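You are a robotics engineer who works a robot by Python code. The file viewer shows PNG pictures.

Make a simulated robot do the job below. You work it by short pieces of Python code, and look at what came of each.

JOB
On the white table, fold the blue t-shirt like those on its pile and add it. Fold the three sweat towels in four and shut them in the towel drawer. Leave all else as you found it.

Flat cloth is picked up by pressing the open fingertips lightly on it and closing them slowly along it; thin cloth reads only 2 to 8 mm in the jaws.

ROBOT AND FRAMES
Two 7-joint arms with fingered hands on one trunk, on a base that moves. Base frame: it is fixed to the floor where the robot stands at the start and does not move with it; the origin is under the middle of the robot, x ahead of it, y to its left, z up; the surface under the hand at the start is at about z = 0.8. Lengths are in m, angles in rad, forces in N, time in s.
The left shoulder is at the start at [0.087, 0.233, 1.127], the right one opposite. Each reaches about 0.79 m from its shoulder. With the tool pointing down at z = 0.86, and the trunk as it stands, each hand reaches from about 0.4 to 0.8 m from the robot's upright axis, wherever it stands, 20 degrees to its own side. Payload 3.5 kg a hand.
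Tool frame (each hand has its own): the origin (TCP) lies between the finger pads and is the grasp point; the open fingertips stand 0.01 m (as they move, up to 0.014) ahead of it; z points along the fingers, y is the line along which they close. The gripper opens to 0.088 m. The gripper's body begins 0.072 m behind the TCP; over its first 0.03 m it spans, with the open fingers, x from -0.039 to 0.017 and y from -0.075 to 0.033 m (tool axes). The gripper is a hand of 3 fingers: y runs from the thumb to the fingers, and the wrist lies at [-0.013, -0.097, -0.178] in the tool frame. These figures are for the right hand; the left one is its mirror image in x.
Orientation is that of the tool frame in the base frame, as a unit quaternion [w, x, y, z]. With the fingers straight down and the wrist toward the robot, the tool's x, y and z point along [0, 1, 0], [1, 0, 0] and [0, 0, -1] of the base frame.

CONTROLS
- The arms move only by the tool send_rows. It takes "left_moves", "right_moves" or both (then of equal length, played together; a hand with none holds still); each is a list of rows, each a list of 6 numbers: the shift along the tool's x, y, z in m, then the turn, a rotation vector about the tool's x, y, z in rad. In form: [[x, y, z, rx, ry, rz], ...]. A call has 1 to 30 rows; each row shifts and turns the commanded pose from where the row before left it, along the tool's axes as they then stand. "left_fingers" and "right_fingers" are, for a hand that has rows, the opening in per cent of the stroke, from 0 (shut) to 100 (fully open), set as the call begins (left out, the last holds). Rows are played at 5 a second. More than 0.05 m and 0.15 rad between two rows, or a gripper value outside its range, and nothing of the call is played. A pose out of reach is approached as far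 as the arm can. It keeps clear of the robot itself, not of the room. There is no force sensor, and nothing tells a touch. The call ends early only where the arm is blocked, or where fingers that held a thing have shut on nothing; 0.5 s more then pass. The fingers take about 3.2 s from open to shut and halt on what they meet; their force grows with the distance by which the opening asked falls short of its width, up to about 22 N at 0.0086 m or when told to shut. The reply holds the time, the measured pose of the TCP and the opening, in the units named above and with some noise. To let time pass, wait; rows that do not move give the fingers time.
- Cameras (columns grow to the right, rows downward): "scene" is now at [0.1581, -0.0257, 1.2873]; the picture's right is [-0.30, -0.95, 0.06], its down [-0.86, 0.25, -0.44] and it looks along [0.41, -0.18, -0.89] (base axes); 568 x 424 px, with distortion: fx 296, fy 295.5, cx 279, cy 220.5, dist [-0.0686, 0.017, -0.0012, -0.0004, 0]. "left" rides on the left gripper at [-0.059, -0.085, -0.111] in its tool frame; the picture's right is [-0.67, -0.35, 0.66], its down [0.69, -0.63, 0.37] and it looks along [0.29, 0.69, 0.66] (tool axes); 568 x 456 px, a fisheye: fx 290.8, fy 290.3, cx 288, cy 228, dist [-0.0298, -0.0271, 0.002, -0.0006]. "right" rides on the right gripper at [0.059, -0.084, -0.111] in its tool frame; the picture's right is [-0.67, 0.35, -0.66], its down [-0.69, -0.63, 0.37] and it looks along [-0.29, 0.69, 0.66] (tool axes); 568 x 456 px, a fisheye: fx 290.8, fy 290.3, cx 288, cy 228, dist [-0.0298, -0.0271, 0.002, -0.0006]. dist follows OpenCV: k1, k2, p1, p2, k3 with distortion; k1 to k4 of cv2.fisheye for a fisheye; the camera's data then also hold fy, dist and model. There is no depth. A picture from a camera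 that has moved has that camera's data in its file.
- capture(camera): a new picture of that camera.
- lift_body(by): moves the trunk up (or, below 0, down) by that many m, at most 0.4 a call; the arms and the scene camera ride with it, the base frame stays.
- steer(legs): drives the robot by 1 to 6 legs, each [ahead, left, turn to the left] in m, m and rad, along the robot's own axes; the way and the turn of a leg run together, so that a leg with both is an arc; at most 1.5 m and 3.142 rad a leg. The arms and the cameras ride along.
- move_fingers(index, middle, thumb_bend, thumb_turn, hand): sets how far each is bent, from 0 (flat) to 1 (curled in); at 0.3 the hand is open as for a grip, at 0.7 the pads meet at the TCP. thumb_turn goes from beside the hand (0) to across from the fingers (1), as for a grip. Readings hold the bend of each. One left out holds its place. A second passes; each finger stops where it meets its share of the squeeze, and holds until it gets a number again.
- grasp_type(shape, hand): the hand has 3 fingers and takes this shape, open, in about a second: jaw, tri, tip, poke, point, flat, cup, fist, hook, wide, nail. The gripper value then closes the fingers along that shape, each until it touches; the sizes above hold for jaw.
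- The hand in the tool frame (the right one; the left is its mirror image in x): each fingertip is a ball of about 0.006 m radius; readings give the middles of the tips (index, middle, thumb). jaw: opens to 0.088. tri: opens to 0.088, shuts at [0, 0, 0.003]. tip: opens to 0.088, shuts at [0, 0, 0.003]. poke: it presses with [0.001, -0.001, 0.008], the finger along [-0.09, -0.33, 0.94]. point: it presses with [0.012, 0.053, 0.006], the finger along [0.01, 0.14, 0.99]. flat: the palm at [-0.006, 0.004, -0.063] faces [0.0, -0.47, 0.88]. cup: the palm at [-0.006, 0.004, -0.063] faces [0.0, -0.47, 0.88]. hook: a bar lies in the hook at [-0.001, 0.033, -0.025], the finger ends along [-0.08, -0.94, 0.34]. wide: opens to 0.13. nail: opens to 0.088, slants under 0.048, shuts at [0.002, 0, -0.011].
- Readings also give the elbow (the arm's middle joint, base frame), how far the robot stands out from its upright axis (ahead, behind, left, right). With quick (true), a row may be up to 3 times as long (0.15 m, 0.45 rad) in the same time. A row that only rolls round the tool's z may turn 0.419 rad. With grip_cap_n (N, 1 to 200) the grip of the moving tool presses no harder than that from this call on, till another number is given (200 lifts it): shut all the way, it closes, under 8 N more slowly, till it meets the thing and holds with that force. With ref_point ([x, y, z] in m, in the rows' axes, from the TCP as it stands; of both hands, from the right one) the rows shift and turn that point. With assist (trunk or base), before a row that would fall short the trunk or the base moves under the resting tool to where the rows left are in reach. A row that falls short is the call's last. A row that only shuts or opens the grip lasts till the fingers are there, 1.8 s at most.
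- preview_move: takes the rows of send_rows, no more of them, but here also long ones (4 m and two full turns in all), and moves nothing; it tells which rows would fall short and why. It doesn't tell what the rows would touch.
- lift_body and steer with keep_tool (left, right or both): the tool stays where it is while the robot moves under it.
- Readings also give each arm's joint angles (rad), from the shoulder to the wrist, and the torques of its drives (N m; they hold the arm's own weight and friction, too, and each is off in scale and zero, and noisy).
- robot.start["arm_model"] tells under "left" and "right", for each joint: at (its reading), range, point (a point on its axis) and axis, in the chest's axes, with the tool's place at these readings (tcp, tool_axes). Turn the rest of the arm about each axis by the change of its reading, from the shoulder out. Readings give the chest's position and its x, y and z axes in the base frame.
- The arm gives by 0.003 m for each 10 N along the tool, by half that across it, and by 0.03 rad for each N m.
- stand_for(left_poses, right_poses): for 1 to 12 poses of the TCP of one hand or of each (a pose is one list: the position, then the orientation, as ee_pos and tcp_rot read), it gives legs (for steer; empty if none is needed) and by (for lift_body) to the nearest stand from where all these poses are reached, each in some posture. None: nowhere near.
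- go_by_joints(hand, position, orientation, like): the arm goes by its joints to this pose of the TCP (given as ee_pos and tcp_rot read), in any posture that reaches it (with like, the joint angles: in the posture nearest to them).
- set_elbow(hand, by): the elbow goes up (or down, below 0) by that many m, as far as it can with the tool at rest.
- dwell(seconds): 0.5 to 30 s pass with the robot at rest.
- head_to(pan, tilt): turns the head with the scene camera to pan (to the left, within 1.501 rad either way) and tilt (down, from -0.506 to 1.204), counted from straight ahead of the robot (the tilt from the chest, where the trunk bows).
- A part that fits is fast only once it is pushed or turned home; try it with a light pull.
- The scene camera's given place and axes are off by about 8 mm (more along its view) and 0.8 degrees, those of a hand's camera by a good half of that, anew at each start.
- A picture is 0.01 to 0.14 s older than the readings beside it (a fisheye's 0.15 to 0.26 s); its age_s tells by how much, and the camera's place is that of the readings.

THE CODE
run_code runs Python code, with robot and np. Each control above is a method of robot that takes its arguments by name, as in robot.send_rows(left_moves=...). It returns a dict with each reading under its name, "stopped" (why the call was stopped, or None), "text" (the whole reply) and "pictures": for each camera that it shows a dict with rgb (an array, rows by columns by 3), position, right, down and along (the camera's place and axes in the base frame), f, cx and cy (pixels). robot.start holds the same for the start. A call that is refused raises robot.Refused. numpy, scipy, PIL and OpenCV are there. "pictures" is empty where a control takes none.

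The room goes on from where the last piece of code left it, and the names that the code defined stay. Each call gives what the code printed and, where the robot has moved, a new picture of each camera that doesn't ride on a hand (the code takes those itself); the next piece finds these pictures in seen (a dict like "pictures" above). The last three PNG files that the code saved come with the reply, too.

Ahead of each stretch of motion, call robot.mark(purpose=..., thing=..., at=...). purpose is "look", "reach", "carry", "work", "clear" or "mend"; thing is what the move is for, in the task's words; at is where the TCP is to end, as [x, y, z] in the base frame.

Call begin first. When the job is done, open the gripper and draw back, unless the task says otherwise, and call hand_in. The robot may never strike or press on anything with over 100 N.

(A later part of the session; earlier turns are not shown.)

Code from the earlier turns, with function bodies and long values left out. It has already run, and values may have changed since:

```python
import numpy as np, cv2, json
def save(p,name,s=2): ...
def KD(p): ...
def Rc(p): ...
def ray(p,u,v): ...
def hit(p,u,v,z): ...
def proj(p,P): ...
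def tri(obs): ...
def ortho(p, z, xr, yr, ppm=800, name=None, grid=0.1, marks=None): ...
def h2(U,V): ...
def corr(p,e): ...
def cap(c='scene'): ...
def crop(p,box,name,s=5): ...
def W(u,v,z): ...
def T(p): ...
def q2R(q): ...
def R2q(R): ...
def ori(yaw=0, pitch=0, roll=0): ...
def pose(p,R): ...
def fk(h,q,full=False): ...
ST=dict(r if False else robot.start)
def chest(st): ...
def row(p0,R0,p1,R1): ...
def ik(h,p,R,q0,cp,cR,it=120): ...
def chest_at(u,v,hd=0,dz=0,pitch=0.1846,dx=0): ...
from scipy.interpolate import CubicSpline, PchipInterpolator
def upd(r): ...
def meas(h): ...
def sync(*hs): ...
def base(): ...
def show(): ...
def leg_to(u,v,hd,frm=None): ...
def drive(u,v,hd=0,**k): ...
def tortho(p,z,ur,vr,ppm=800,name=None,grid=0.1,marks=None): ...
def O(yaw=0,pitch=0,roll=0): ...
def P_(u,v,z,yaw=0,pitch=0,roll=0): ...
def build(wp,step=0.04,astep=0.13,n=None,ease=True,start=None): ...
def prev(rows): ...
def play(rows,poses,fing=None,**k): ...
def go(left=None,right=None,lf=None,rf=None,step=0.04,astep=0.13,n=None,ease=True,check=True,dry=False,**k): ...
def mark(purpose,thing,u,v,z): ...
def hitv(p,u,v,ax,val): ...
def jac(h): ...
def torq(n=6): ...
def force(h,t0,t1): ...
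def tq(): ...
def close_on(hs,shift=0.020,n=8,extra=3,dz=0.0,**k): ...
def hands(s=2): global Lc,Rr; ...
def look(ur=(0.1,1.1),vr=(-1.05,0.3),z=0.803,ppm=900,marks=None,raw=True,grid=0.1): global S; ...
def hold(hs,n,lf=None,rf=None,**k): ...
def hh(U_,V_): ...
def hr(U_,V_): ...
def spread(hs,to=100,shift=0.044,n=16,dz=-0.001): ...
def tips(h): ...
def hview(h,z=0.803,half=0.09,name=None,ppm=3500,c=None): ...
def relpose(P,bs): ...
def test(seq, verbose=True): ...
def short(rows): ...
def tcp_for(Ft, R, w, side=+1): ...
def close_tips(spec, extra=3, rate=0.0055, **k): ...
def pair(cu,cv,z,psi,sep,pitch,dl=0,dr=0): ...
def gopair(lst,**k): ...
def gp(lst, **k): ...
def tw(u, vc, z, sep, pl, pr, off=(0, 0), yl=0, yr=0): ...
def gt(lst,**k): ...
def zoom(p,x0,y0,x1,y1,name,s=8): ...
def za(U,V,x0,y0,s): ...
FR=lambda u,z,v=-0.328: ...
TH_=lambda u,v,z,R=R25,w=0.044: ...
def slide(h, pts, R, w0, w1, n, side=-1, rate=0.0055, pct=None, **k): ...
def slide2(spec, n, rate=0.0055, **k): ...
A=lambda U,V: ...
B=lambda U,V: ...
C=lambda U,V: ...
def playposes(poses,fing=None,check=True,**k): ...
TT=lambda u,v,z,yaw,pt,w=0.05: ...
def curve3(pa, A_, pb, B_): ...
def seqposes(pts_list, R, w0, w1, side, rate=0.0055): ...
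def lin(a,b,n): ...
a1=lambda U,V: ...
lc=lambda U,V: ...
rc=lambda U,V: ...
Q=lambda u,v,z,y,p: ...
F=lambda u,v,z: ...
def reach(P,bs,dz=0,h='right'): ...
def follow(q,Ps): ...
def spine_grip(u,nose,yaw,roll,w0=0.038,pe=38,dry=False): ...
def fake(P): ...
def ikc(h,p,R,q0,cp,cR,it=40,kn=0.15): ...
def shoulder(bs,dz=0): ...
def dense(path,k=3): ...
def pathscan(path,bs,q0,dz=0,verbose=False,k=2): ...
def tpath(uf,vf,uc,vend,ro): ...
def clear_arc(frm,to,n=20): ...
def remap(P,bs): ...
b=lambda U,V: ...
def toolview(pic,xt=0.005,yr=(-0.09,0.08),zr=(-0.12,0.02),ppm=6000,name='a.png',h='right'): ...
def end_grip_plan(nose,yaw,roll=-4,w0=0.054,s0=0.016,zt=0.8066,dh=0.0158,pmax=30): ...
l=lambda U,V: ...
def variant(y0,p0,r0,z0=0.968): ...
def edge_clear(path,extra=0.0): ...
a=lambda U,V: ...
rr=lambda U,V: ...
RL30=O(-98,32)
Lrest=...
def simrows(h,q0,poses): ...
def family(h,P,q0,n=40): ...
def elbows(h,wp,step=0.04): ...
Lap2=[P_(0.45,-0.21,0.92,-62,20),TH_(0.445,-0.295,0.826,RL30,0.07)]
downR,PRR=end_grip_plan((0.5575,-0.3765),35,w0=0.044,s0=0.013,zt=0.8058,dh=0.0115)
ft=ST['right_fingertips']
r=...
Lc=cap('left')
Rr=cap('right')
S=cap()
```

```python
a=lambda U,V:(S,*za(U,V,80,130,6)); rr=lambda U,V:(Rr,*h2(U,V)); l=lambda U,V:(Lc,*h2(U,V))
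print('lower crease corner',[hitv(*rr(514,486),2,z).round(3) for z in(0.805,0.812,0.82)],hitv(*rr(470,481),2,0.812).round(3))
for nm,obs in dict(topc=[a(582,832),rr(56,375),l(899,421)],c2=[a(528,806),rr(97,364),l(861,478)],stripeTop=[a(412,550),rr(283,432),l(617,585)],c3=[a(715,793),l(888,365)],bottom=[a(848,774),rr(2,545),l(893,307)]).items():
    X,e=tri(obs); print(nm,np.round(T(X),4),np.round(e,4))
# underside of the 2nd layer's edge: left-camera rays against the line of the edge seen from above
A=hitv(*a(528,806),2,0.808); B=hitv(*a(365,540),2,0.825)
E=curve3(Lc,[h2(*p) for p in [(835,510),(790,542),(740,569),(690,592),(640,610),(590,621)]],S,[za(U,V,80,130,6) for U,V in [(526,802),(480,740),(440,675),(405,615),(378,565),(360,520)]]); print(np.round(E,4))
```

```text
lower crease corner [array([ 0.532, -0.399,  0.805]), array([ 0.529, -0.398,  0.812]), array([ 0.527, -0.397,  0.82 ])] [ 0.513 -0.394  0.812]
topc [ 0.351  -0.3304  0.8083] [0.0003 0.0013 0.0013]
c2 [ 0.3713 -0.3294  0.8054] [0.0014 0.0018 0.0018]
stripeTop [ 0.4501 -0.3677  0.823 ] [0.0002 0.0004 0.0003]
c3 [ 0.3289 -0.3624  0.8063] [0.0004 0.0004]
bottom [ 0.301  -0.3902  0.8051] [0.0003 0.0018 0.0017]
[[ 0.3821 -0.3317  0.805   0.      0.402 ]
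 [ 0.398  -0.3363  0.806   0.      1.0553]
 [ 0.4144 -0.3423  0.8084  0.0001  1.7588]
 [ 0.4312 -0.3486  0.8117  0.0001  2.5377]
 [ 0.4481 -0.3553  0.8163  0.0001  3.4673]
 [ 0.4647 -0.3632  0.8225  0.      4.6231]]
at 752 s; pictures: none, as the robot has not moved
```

```python
pts=np.array([(0.445,-0.294,0.826),(0.452,-0.325,0.811),(0.458,-0.348,0.8078),(0.459,-0.366,0.8078),(0.452,-0.370,0.8085),(0.425,-0.362,0.8088),(0.392,-0.352,0.8085)])
d=np.r_[0,np.cumsum(np.linalg.norm(np.diff(pts,axis=0),axis=1))]; d/=d[-1]; fp=PchipInterpolator(d,pts)
n=18; tt=np.arange(1,n+1)/n
PL=[tcp_for(fp(t),O(-98-4*t,32+4*min(1,2*t)),max(0.030,0.069-0.0055*(i+1)),-1) for i,t in enumerate(tt)]
o=simrows('left',ST['left_joint angles'],PL); print(np.round([x[2][2] for x in o],2))
mark('mend','orange sweat towel',*T(PL[-1][0]))
r=playposes({'left':PL[:10]},{'left':0.030/0.088*100})
print(np.round(tips('left'),4),T(ST['left_elbow']).round(2))
Lc=cap('left'); save(Lc,'l.png'); S=cap(); crop(S,(80,130,270,290),'a.png',6)
```

```text
[0.99 0.98 0.97 0.97 0.96 0.95 0.95 0.95 0.95 0.95 0.95 0.95 0.95 0.95 0.95 0.95 0.95 0.96]
[[ 0.4453 -0.4021  0.8333]
 [ 0.4578 -0.4047  0.8323]
 [ 0.4552 -0.369   0.8092]] [0.4  0.06 0.95]
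at 754 s; pictures: scene, l.png, a.png
```

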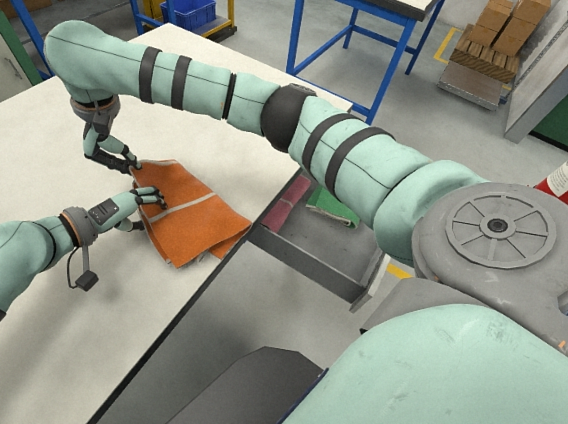

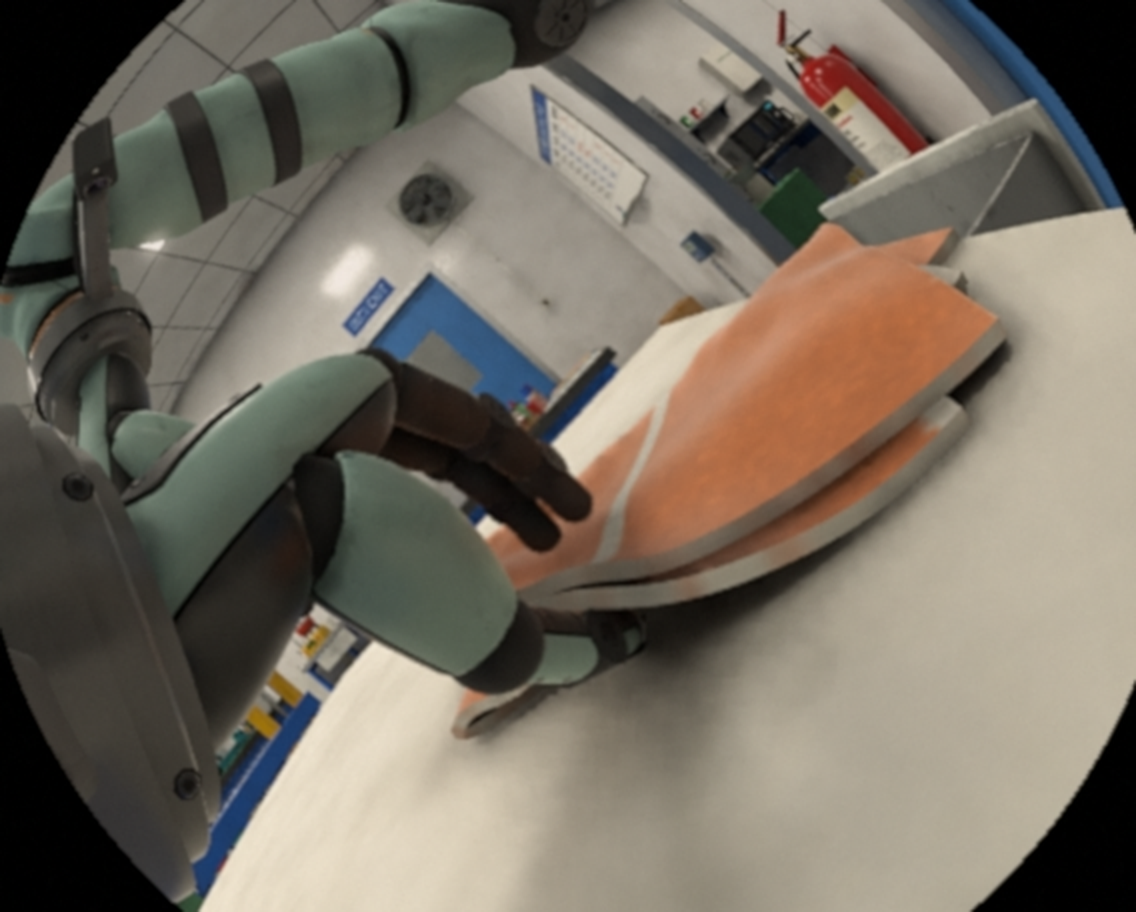

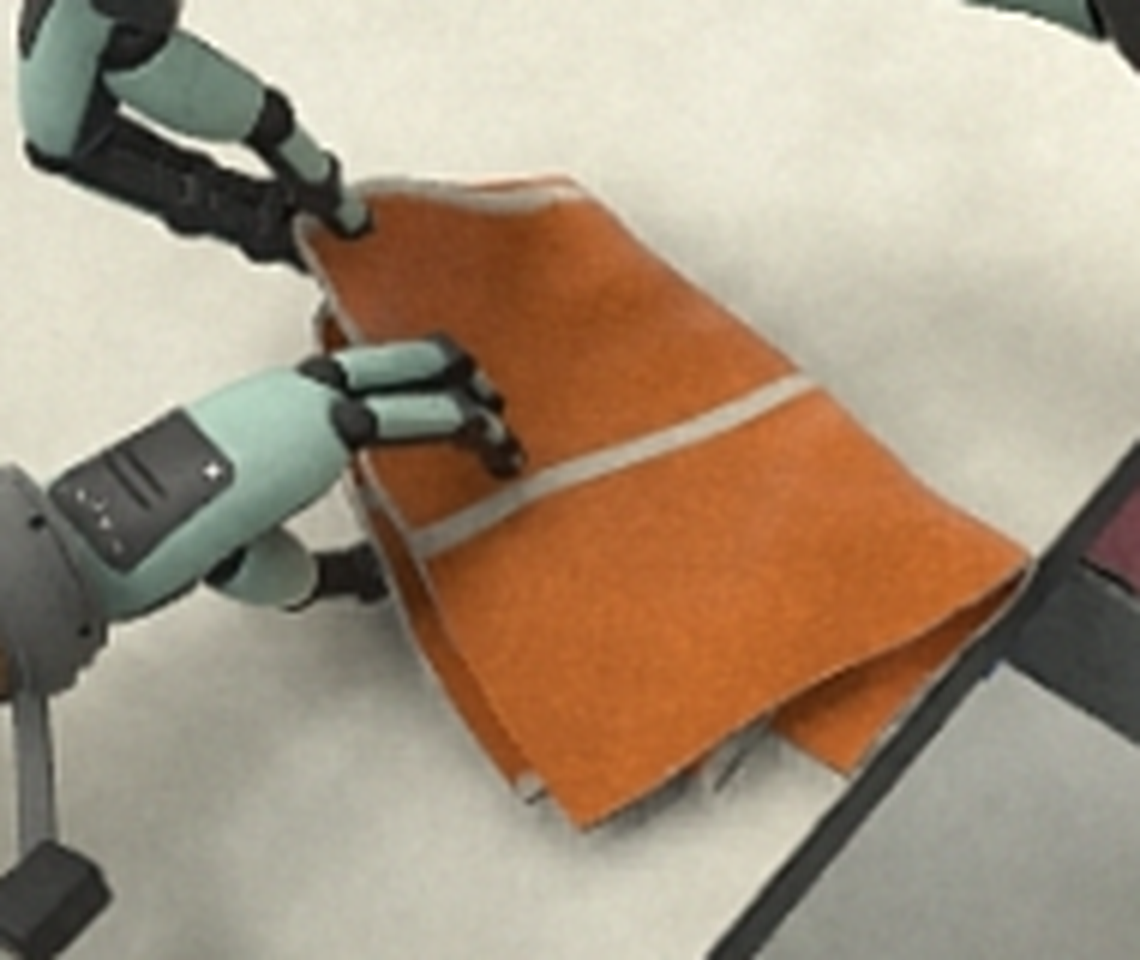

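```python
RLg=O(-102,36)
PL2=[tcp_for(p,RLg,0.030,-1) for p in lin((0.4552,-0.369,0.809),(0.44,-0.371,0.8095),2)+lin((0.44,-0.371,0.8095),(0.393,-0.357,0.8092),6)]
r=playposes({'left':PL2})
print(np.round(tips('left'),4))
Lc=cap('left'); save(Lc,'c.png')
r=close_tips({'left':((0.393,-0.357,0.8092),(0.393,-0.361,0.812),RLg,0.030,-1)},grip_cap_n=12)
print(ST['left_fingertips'],np.round(tips('left'),4),T(ST['left_elbow']).round(2))
Lc=cap('left'); save(Lc,'l.png'); S=cap(); crop(S,(80,130,270,290),'a.png',6)
```

```text
[[ 0.3822 -0.3894  0.8333]
 [ 0.3946 -0.3925  0.8324]
 [ 0.3934 -0.3563  0.8082]]
[[-0.0043, 0.0061, 0.0032], [0.0089, 0.0058, 0.0043], [0.0004, -0.0114, 0.0027]] [[ 0.3871 -0.371   0.82  ]
 [ 0.3999 -0.3742  0.819 ]
 [ 0.3947 -0.3579  0.8101]] [0.4  0.09 0.95]
at 758 s; pictures: scene, c.png, l.png, a.png
```

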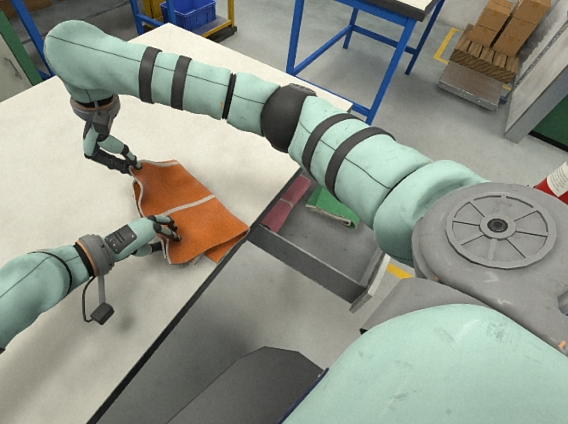

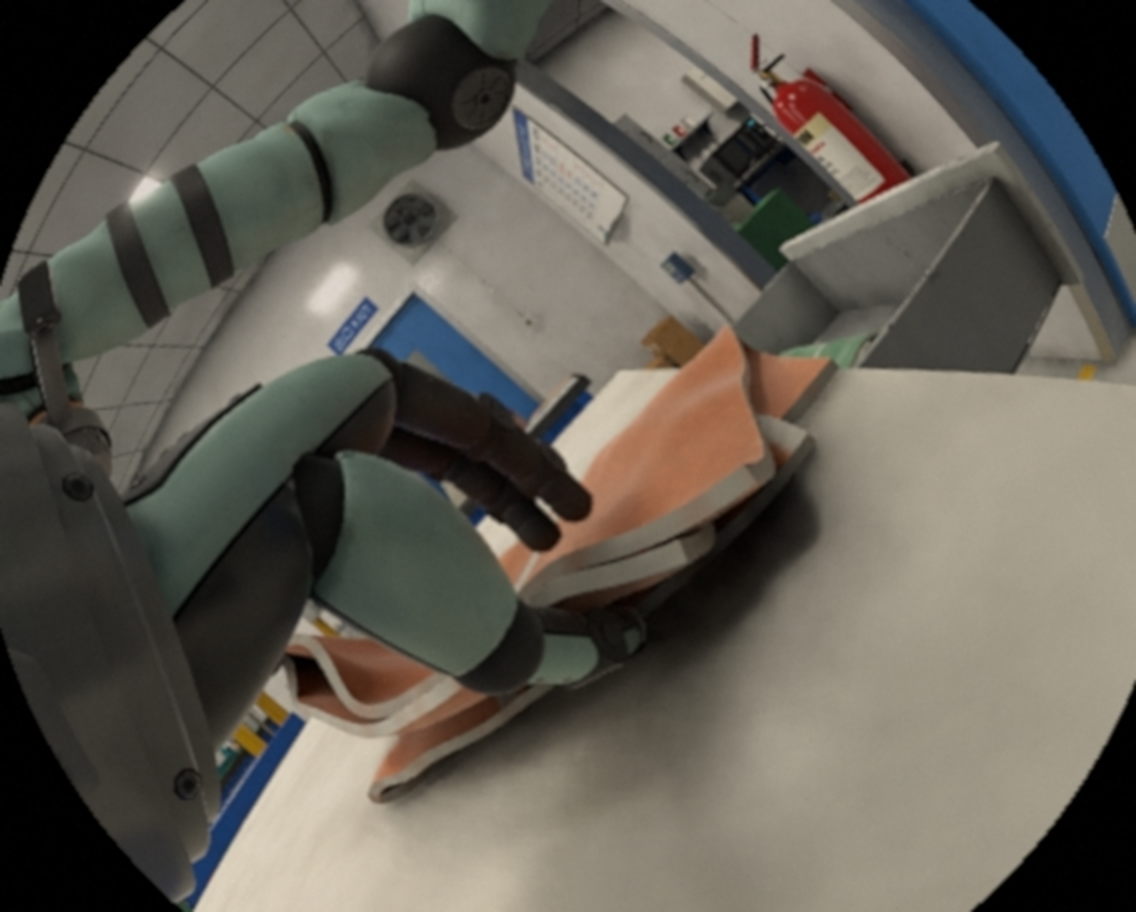

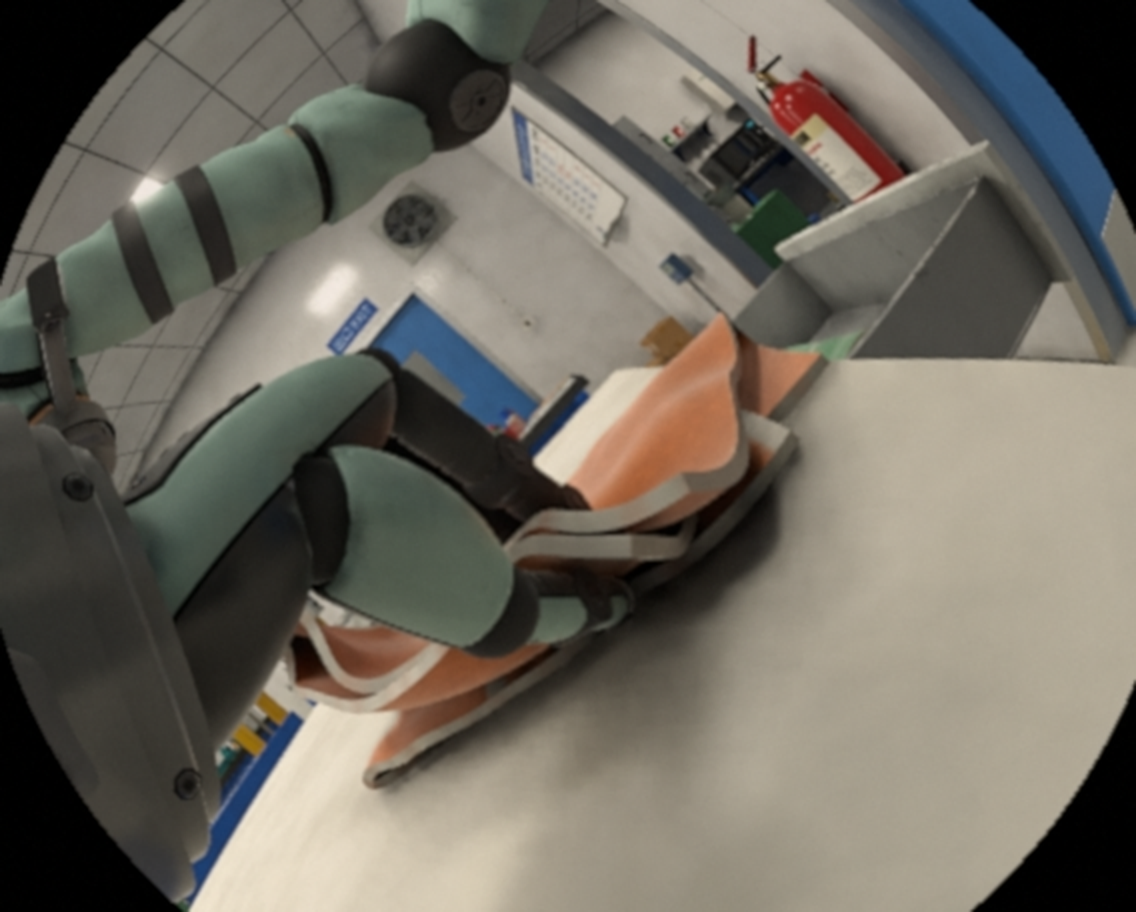

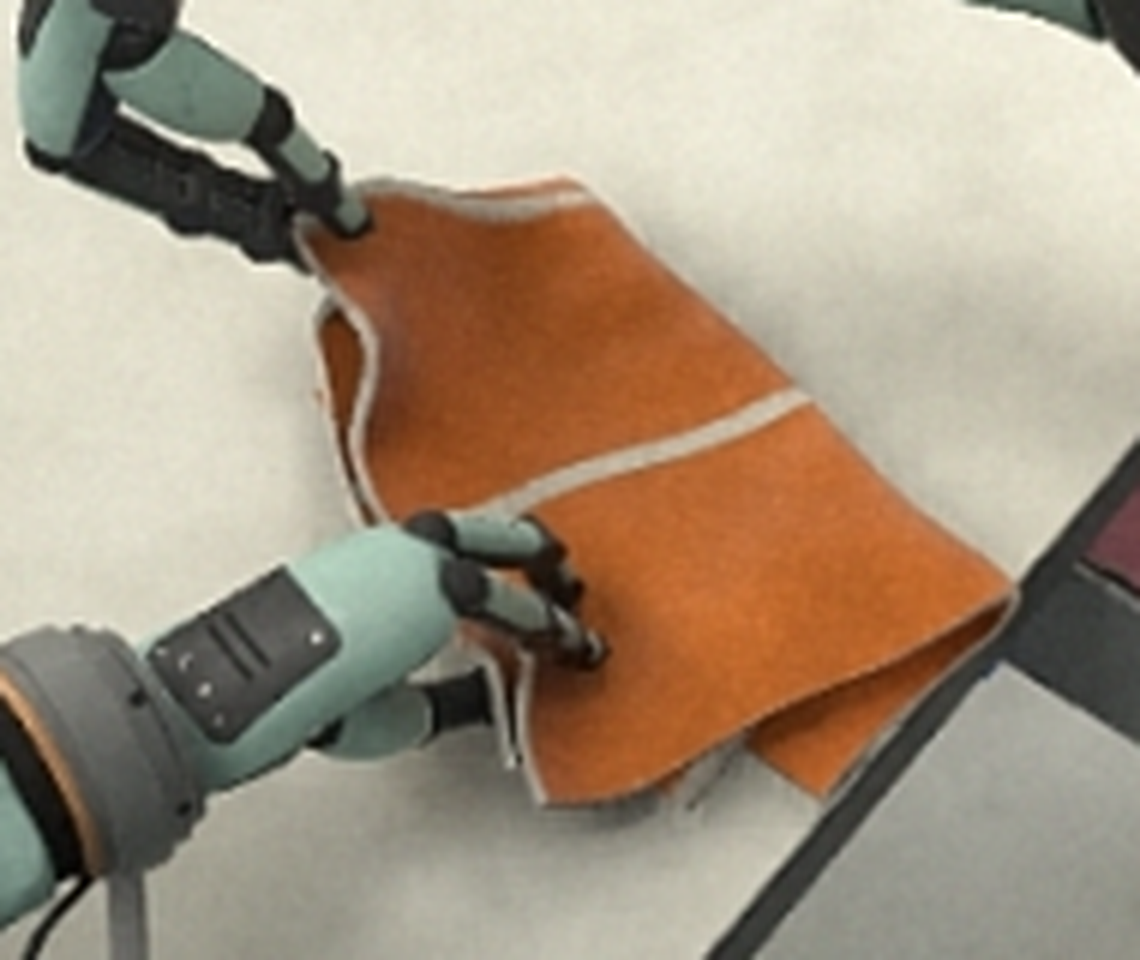

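```python
mark('mend','orange sweat towel',0.35,-0.425,0.84)
r=go(left=[P_(0.387,-0.375,0.845,-100,35),P_(0.378,-0.40,0.88,-97,34)],step=0.014)
print(ST['left_fingertips'],np.round(tips('left'),4),T(ST['left_elbow']).round(2))
Lc=cap('left'); save(Lc,'l.png'); Rr=cap('right'); save(Rr,'r.png'); S=cap(); crop(S,(80,130,270,290),'a.png',6)
```

```text
[[-0.0077, 0.0032, 0.0041], [0.0099, 0.0044, 0.0047], [-0.0006, -0.0112, 0.0039]] [[ 0.37   -0.4049  0.8772]
 [ 0.3872 -0.4084  0.8775]
 [ 0.3785 -0.3938  0.8694]] [0.45 0.02 1.13]
at 761 s; pictures: scene, l.png, r.png, a.png
```

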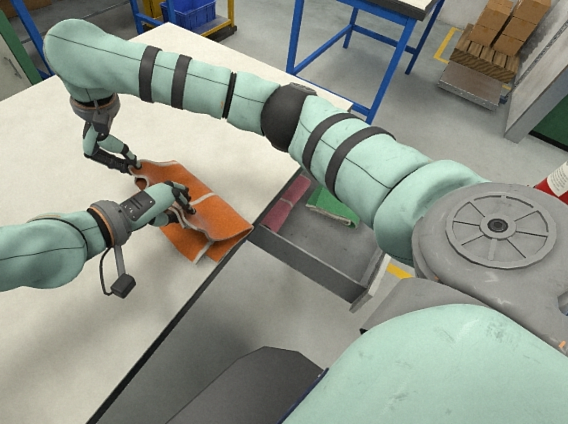

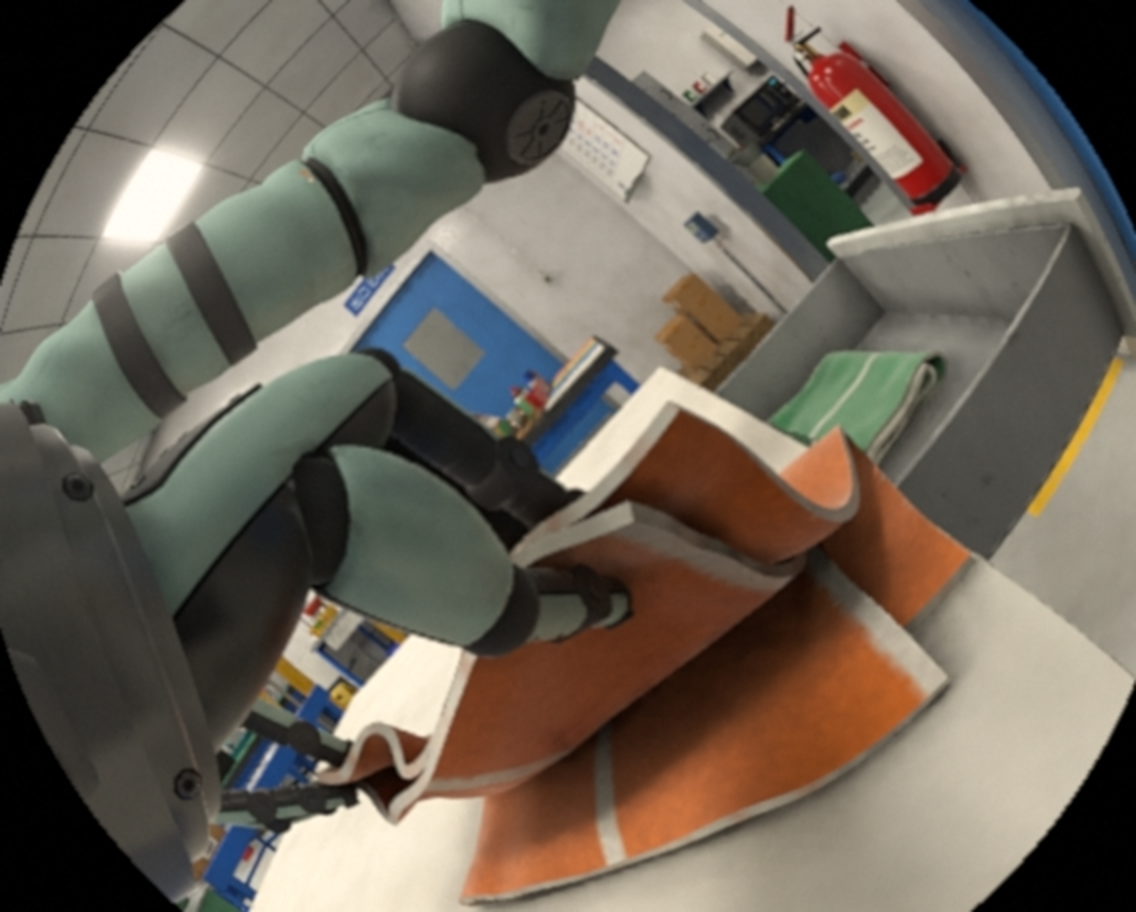

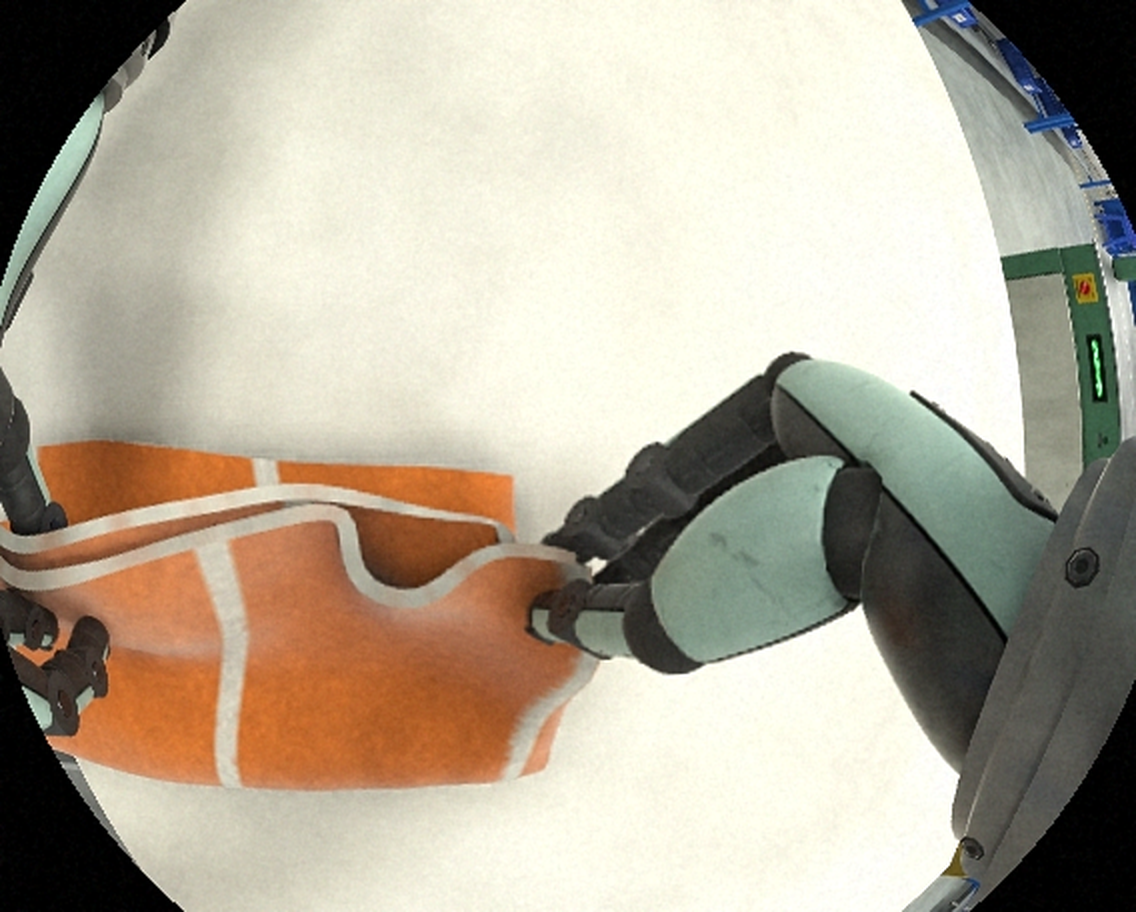

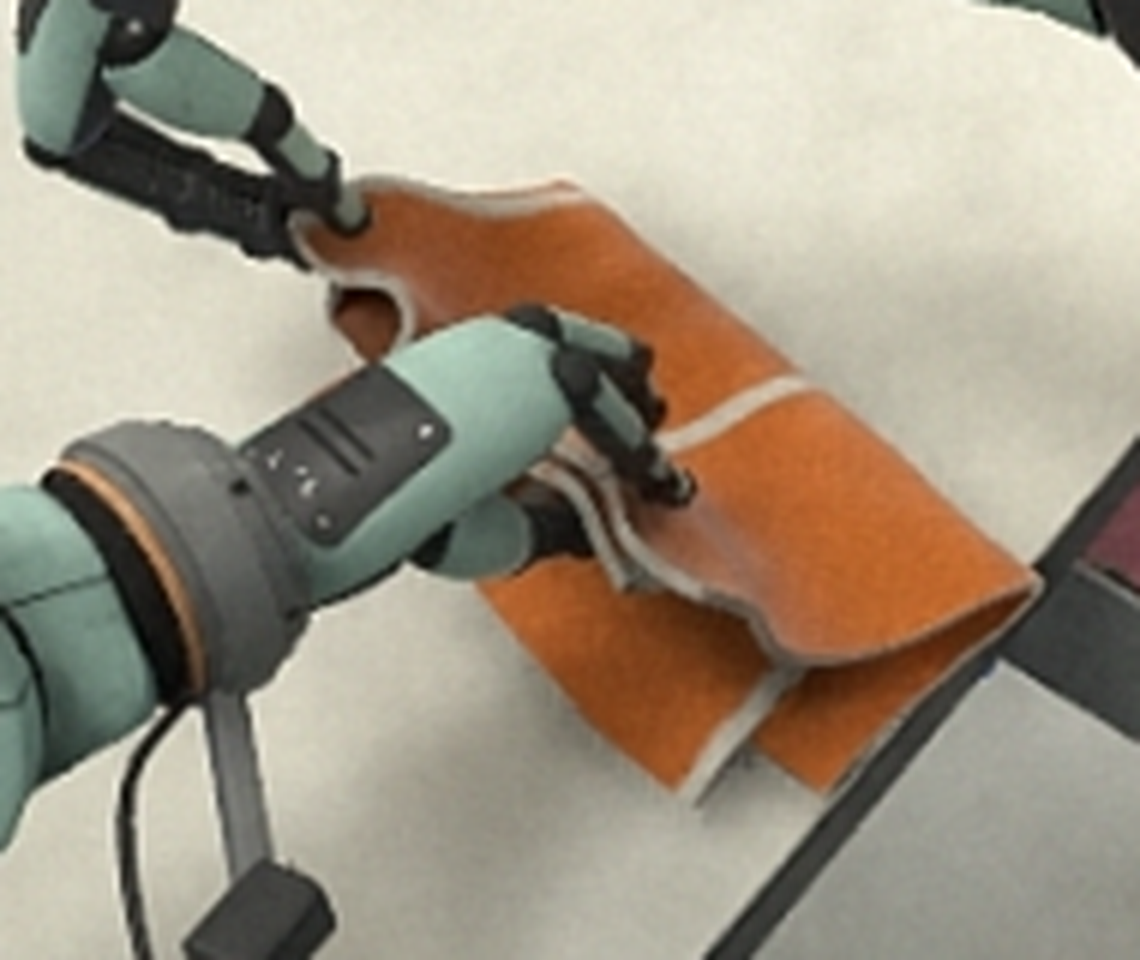

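```python
a=lambda U,V:(S,*za(U,V,80,130,6)); rr=lambda U,V:(Rr,*h2(U,V)); l=lambda U,V:(Lc,*h2(U,V))
for nm,obs in dict(lowcrease=[rr(512,477),l(462,897)],c3=[a(690,808),l(946,678)],bottom=[a(824,798),l(968,552)],stripe3=[rr(264,459),l(615,865)],topc=[l(668,403),a(700,590)],c2=[l(628,502),a(622,585)],spineH=[l(838,428),a(1040,575)],spineC=[rr(546,768),a(568,180)],spineM=[rr(232,786),a(798,382)]).items():
    X,e=tri(obs); print(nm,np.round(T(X),4),np.round(e,4))
print(np.round(tips('left'),4),np.round(tips('right'),4))
```

```text
lowcrease [ 0.5289 -0.3959  0.8107] [0.0008 0.0008]
c3 [ 0.3303 -0.3539  0.8069] [0.0002 0.0002]
bottom [ 0.301  -0.3794  0.8068] [0.0005 0.0005]
stripe3 [ 0.4413 -0.3747  0.8085] [0.001 0.001]
topc [ 0.3317 -0.377   0.899 ] [0.0004 0.0004]
c2 [ 0.3514 -0.3687  0.8933] [0. 0.]
spineH [ 0.2891 -0.4753  0.8178] [0. 0.]
spineC [ 0.5212 -0.5145  0.8193] [0.0007 0.0007]
spineM [ 0.3957 -0.4896  0.8236] [0.0016 0.0016]
[[ 0.37   -0.4049  0.8772]
 [ 0.3872 -0.4084  0.8775]
 [ 0.3785 -0.3938  0.8694]] [[ 0.5189 -0.4079  0.8751]
 [ 0.5273 -0.4228  0.8751]
 [ 0.5112 -0.4214  0.882 ]]
at 761 s; pictures: none, as the robot has not moved
```

```python
Lw=[P_(0.368,-0.445,0.905,-94,30),P_(0.36,-0.485,0.90,-92,27),P_(0.357,-0.468,0.878,-92,30)]
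Rw=[P_(0.515,-0.44,0.893,40,-28),P_(0.51,-0.468,0.893,43,-26),P_(0.508,-0.456,0.876,44,-28)]
Lf=[P_(0.355,-0.44,0.855,-93,34),P_(0.354,-0.421,0.836,-94,36)]; Rf=[P_(0.507,-0.436,0.856,45,-30),P_(0.506,-0.421,0.838,45,-30)]
cp,cR=chest(ST); print(elbows('left',Lw+Lf,0.016))
if go(left=Lw+Lf,right=Rw+Rf,step=0.016,dry=True):
    r=go(left=Lw,right=Rw,step=0.016)
    print(ST['left_fingertips'],ST['right_fingertips'],T(ST['left_elbow']).round(2))
    Lc=cap('left'); save(Lc,'l.png'); Rr=cap('right'); save(Rr,'r.png'); S=cap(); crop(S,(100,120,290,280),'a.png',6)
```

```text
(array([1.13, 1.15, 1.17, 1.18, 1.19, 1.19, 1.19, 1.18, 1.17, 1.16, 1.14, 1.13, 1.12, 1.11]), array([1.74, 1.73, 1.71, 1.68, 1.63, 1.56, 1.52, 1.55, 1.58, 1.62, 1.65, 1.67, 1.67, 1.68]), array([0.31, 0.34, 0.36, 0.37, 0.36, 0.34, 0.33, 0.39, 0.46, 0.5 , 0.54, 0.56, 0.58, 0.58]), 0.0002)
14 every row is in reach
[[-0.0079, 0.0018, 0.0047], [0.0093, 0.0043, 0.0052], [0.0002, -0.0116, 0.0036]] [[0.0056, 0.0019, 0.0037], [-0.0115, 0.0008, 0.0047], [-0.0006, -0.013, 0.0044]] [ 0.41 -0.08  1.18]
at 764 s; pictures: scene, l.png, r.png, a.png
```

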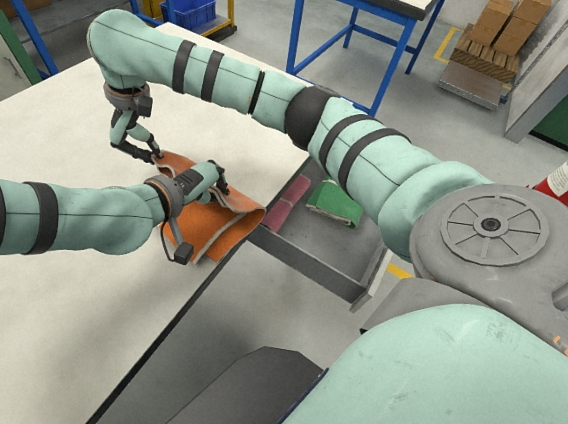

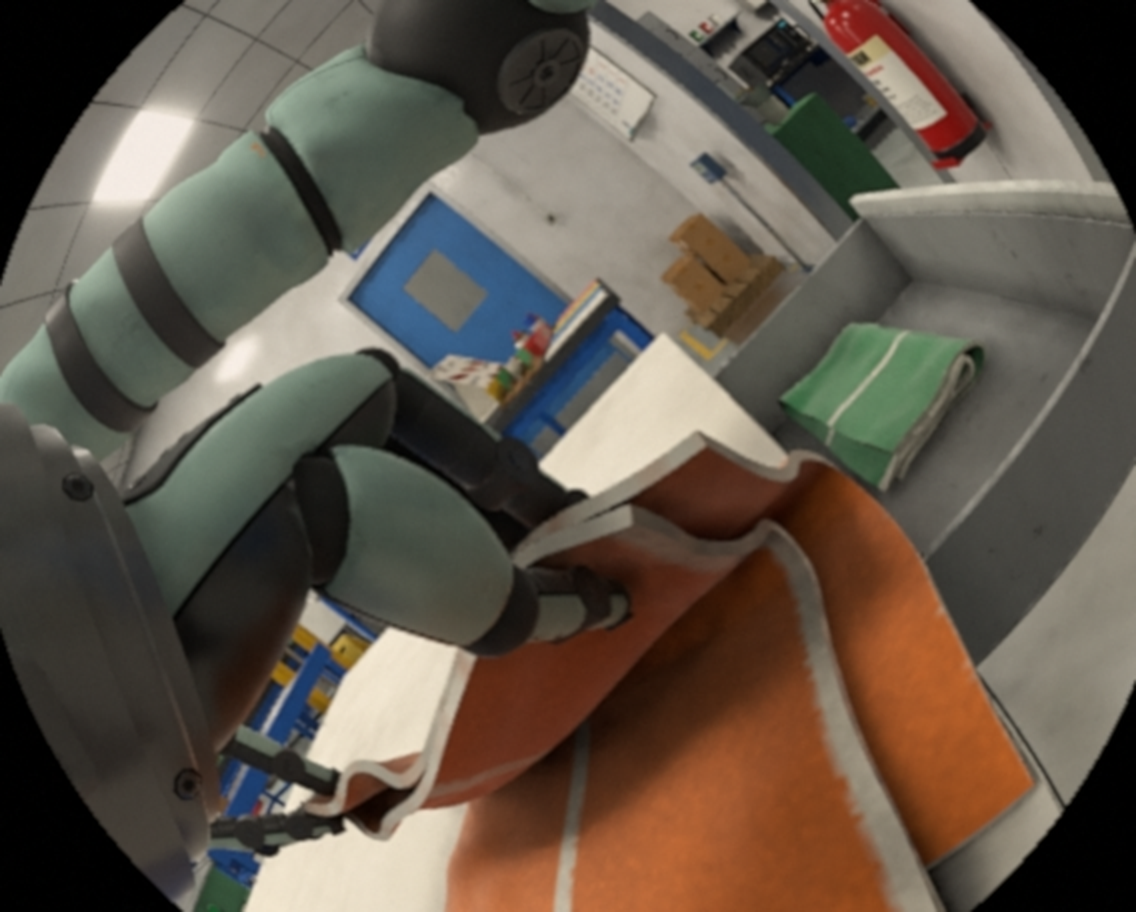

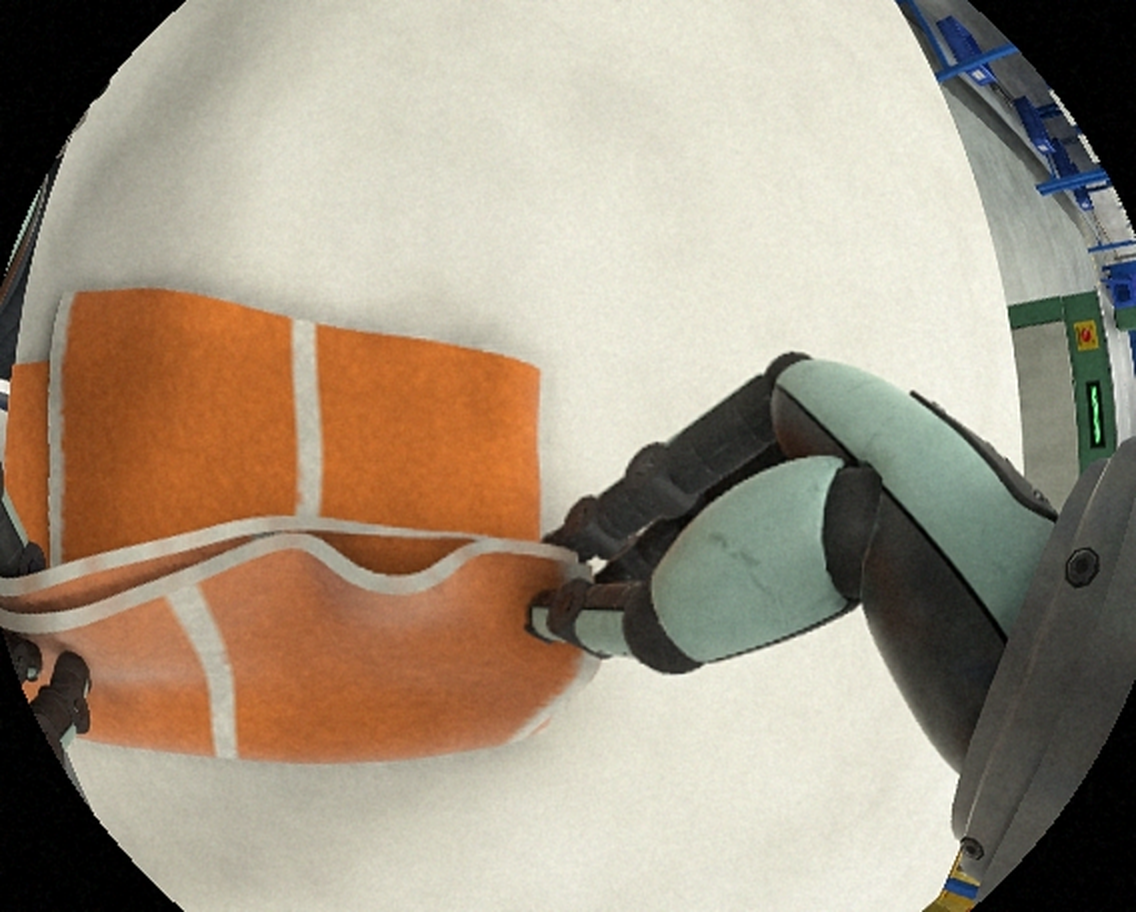

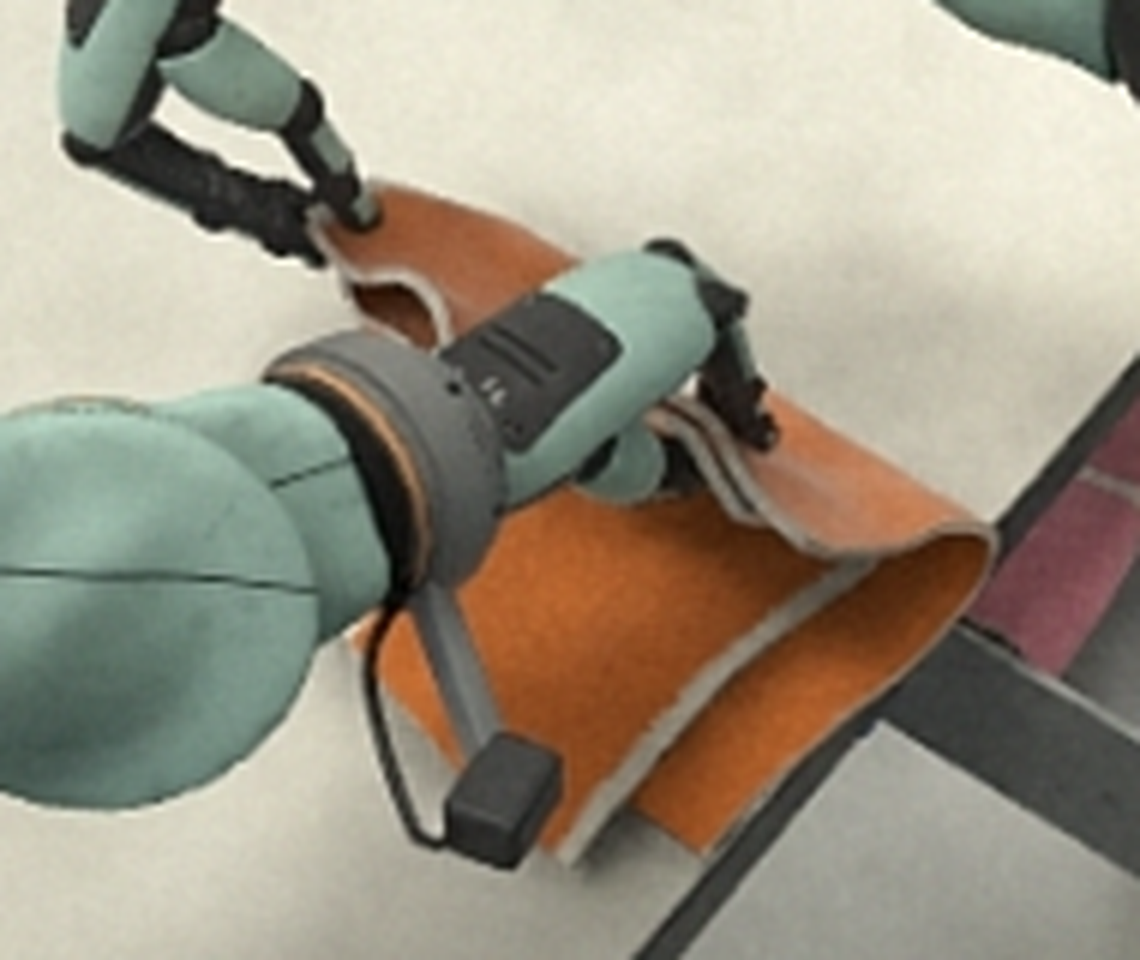

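```python
a=lambda U,V:(S,*za(U,V,100,120,6)); rr=lambda U,V:(Rr,*h2(U,V)); l=lambda U,V:(Lc,*h2(U,V))
print('lowcrease',hitv(*rr(540,370),2,0.811).round(4),'c3',hitv(*a(568,868),2,0.807).round(4),hitv(*rr(66,293),2,0.807).round(4),'bottom',hitv(*a(706,858),2,0.806).round(4),hitv(*l(1036,784),2,0.806).round(4),hitv(*rr(12,365),2,0.806).round(4))
X,e=tri([l(698,432),a(815,552)]); print(T(X).round(3),e)
X,e=tri([l(628,505),a(738,518)]); print(T(X).round(3),e)
```

```text
lowcrease [ 0.5298 -0.3945  0.811 ] c3 [ 0.3308 -0.3541  0.807 ] [ 0.3334 -0.3553  0.807 ] bottom [ 0.3002 -0.38    0.806 ] [ 0.3014 -0.378   0.806 ] [ 0.3034 -0.3808  0.806 ]
[ 0.306 -0.442  0.892] [0.0024668966005965917, 0.0024668966005965587]
[ 0.327 -0.437  0.894] [0.00046179313797731734, 0.0004617931379772859]
at 764 s; pictures: none, as the robot has not moved
```

```python
Lf=[P_(0.356,-0.44,0.855,-93,34),P_(0.356,-0.419,0.834,-94,38)]; Rf=[P_(0.507,-0.436,0.855,45,-31),P_(0.507,-0.420,0.834,45,-33)]
r=go(left=Lf,right=Rf,step=0.013)
print(np.round(tips('left'),4),np.round(tips('right'),4),T(ST['left_elbow']).round(2))
Lc=cap('left'); save(Lc,'l.png'); Rr=cap('right'); save(Rr,'r.png'); S=cap(); crop(S,(100,130,280,285),'a.png',6)
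```

```text
[[ 0.3457 -0.4216  0.8326]
 [ 0.3666 -0.4271  0.832 ]
 [ 0.3567 -0.4123  0.8242]] [[ 0.5042 -0.4159  0.8328]
 [ 0.5151 -0.4295  0.8319]
 [ 0.4993 -0.4298  0.8398]] [ 0.44 -0.02  1.1 ]
at 766 s; pictures: scene, l.png, r.png, a.png
```

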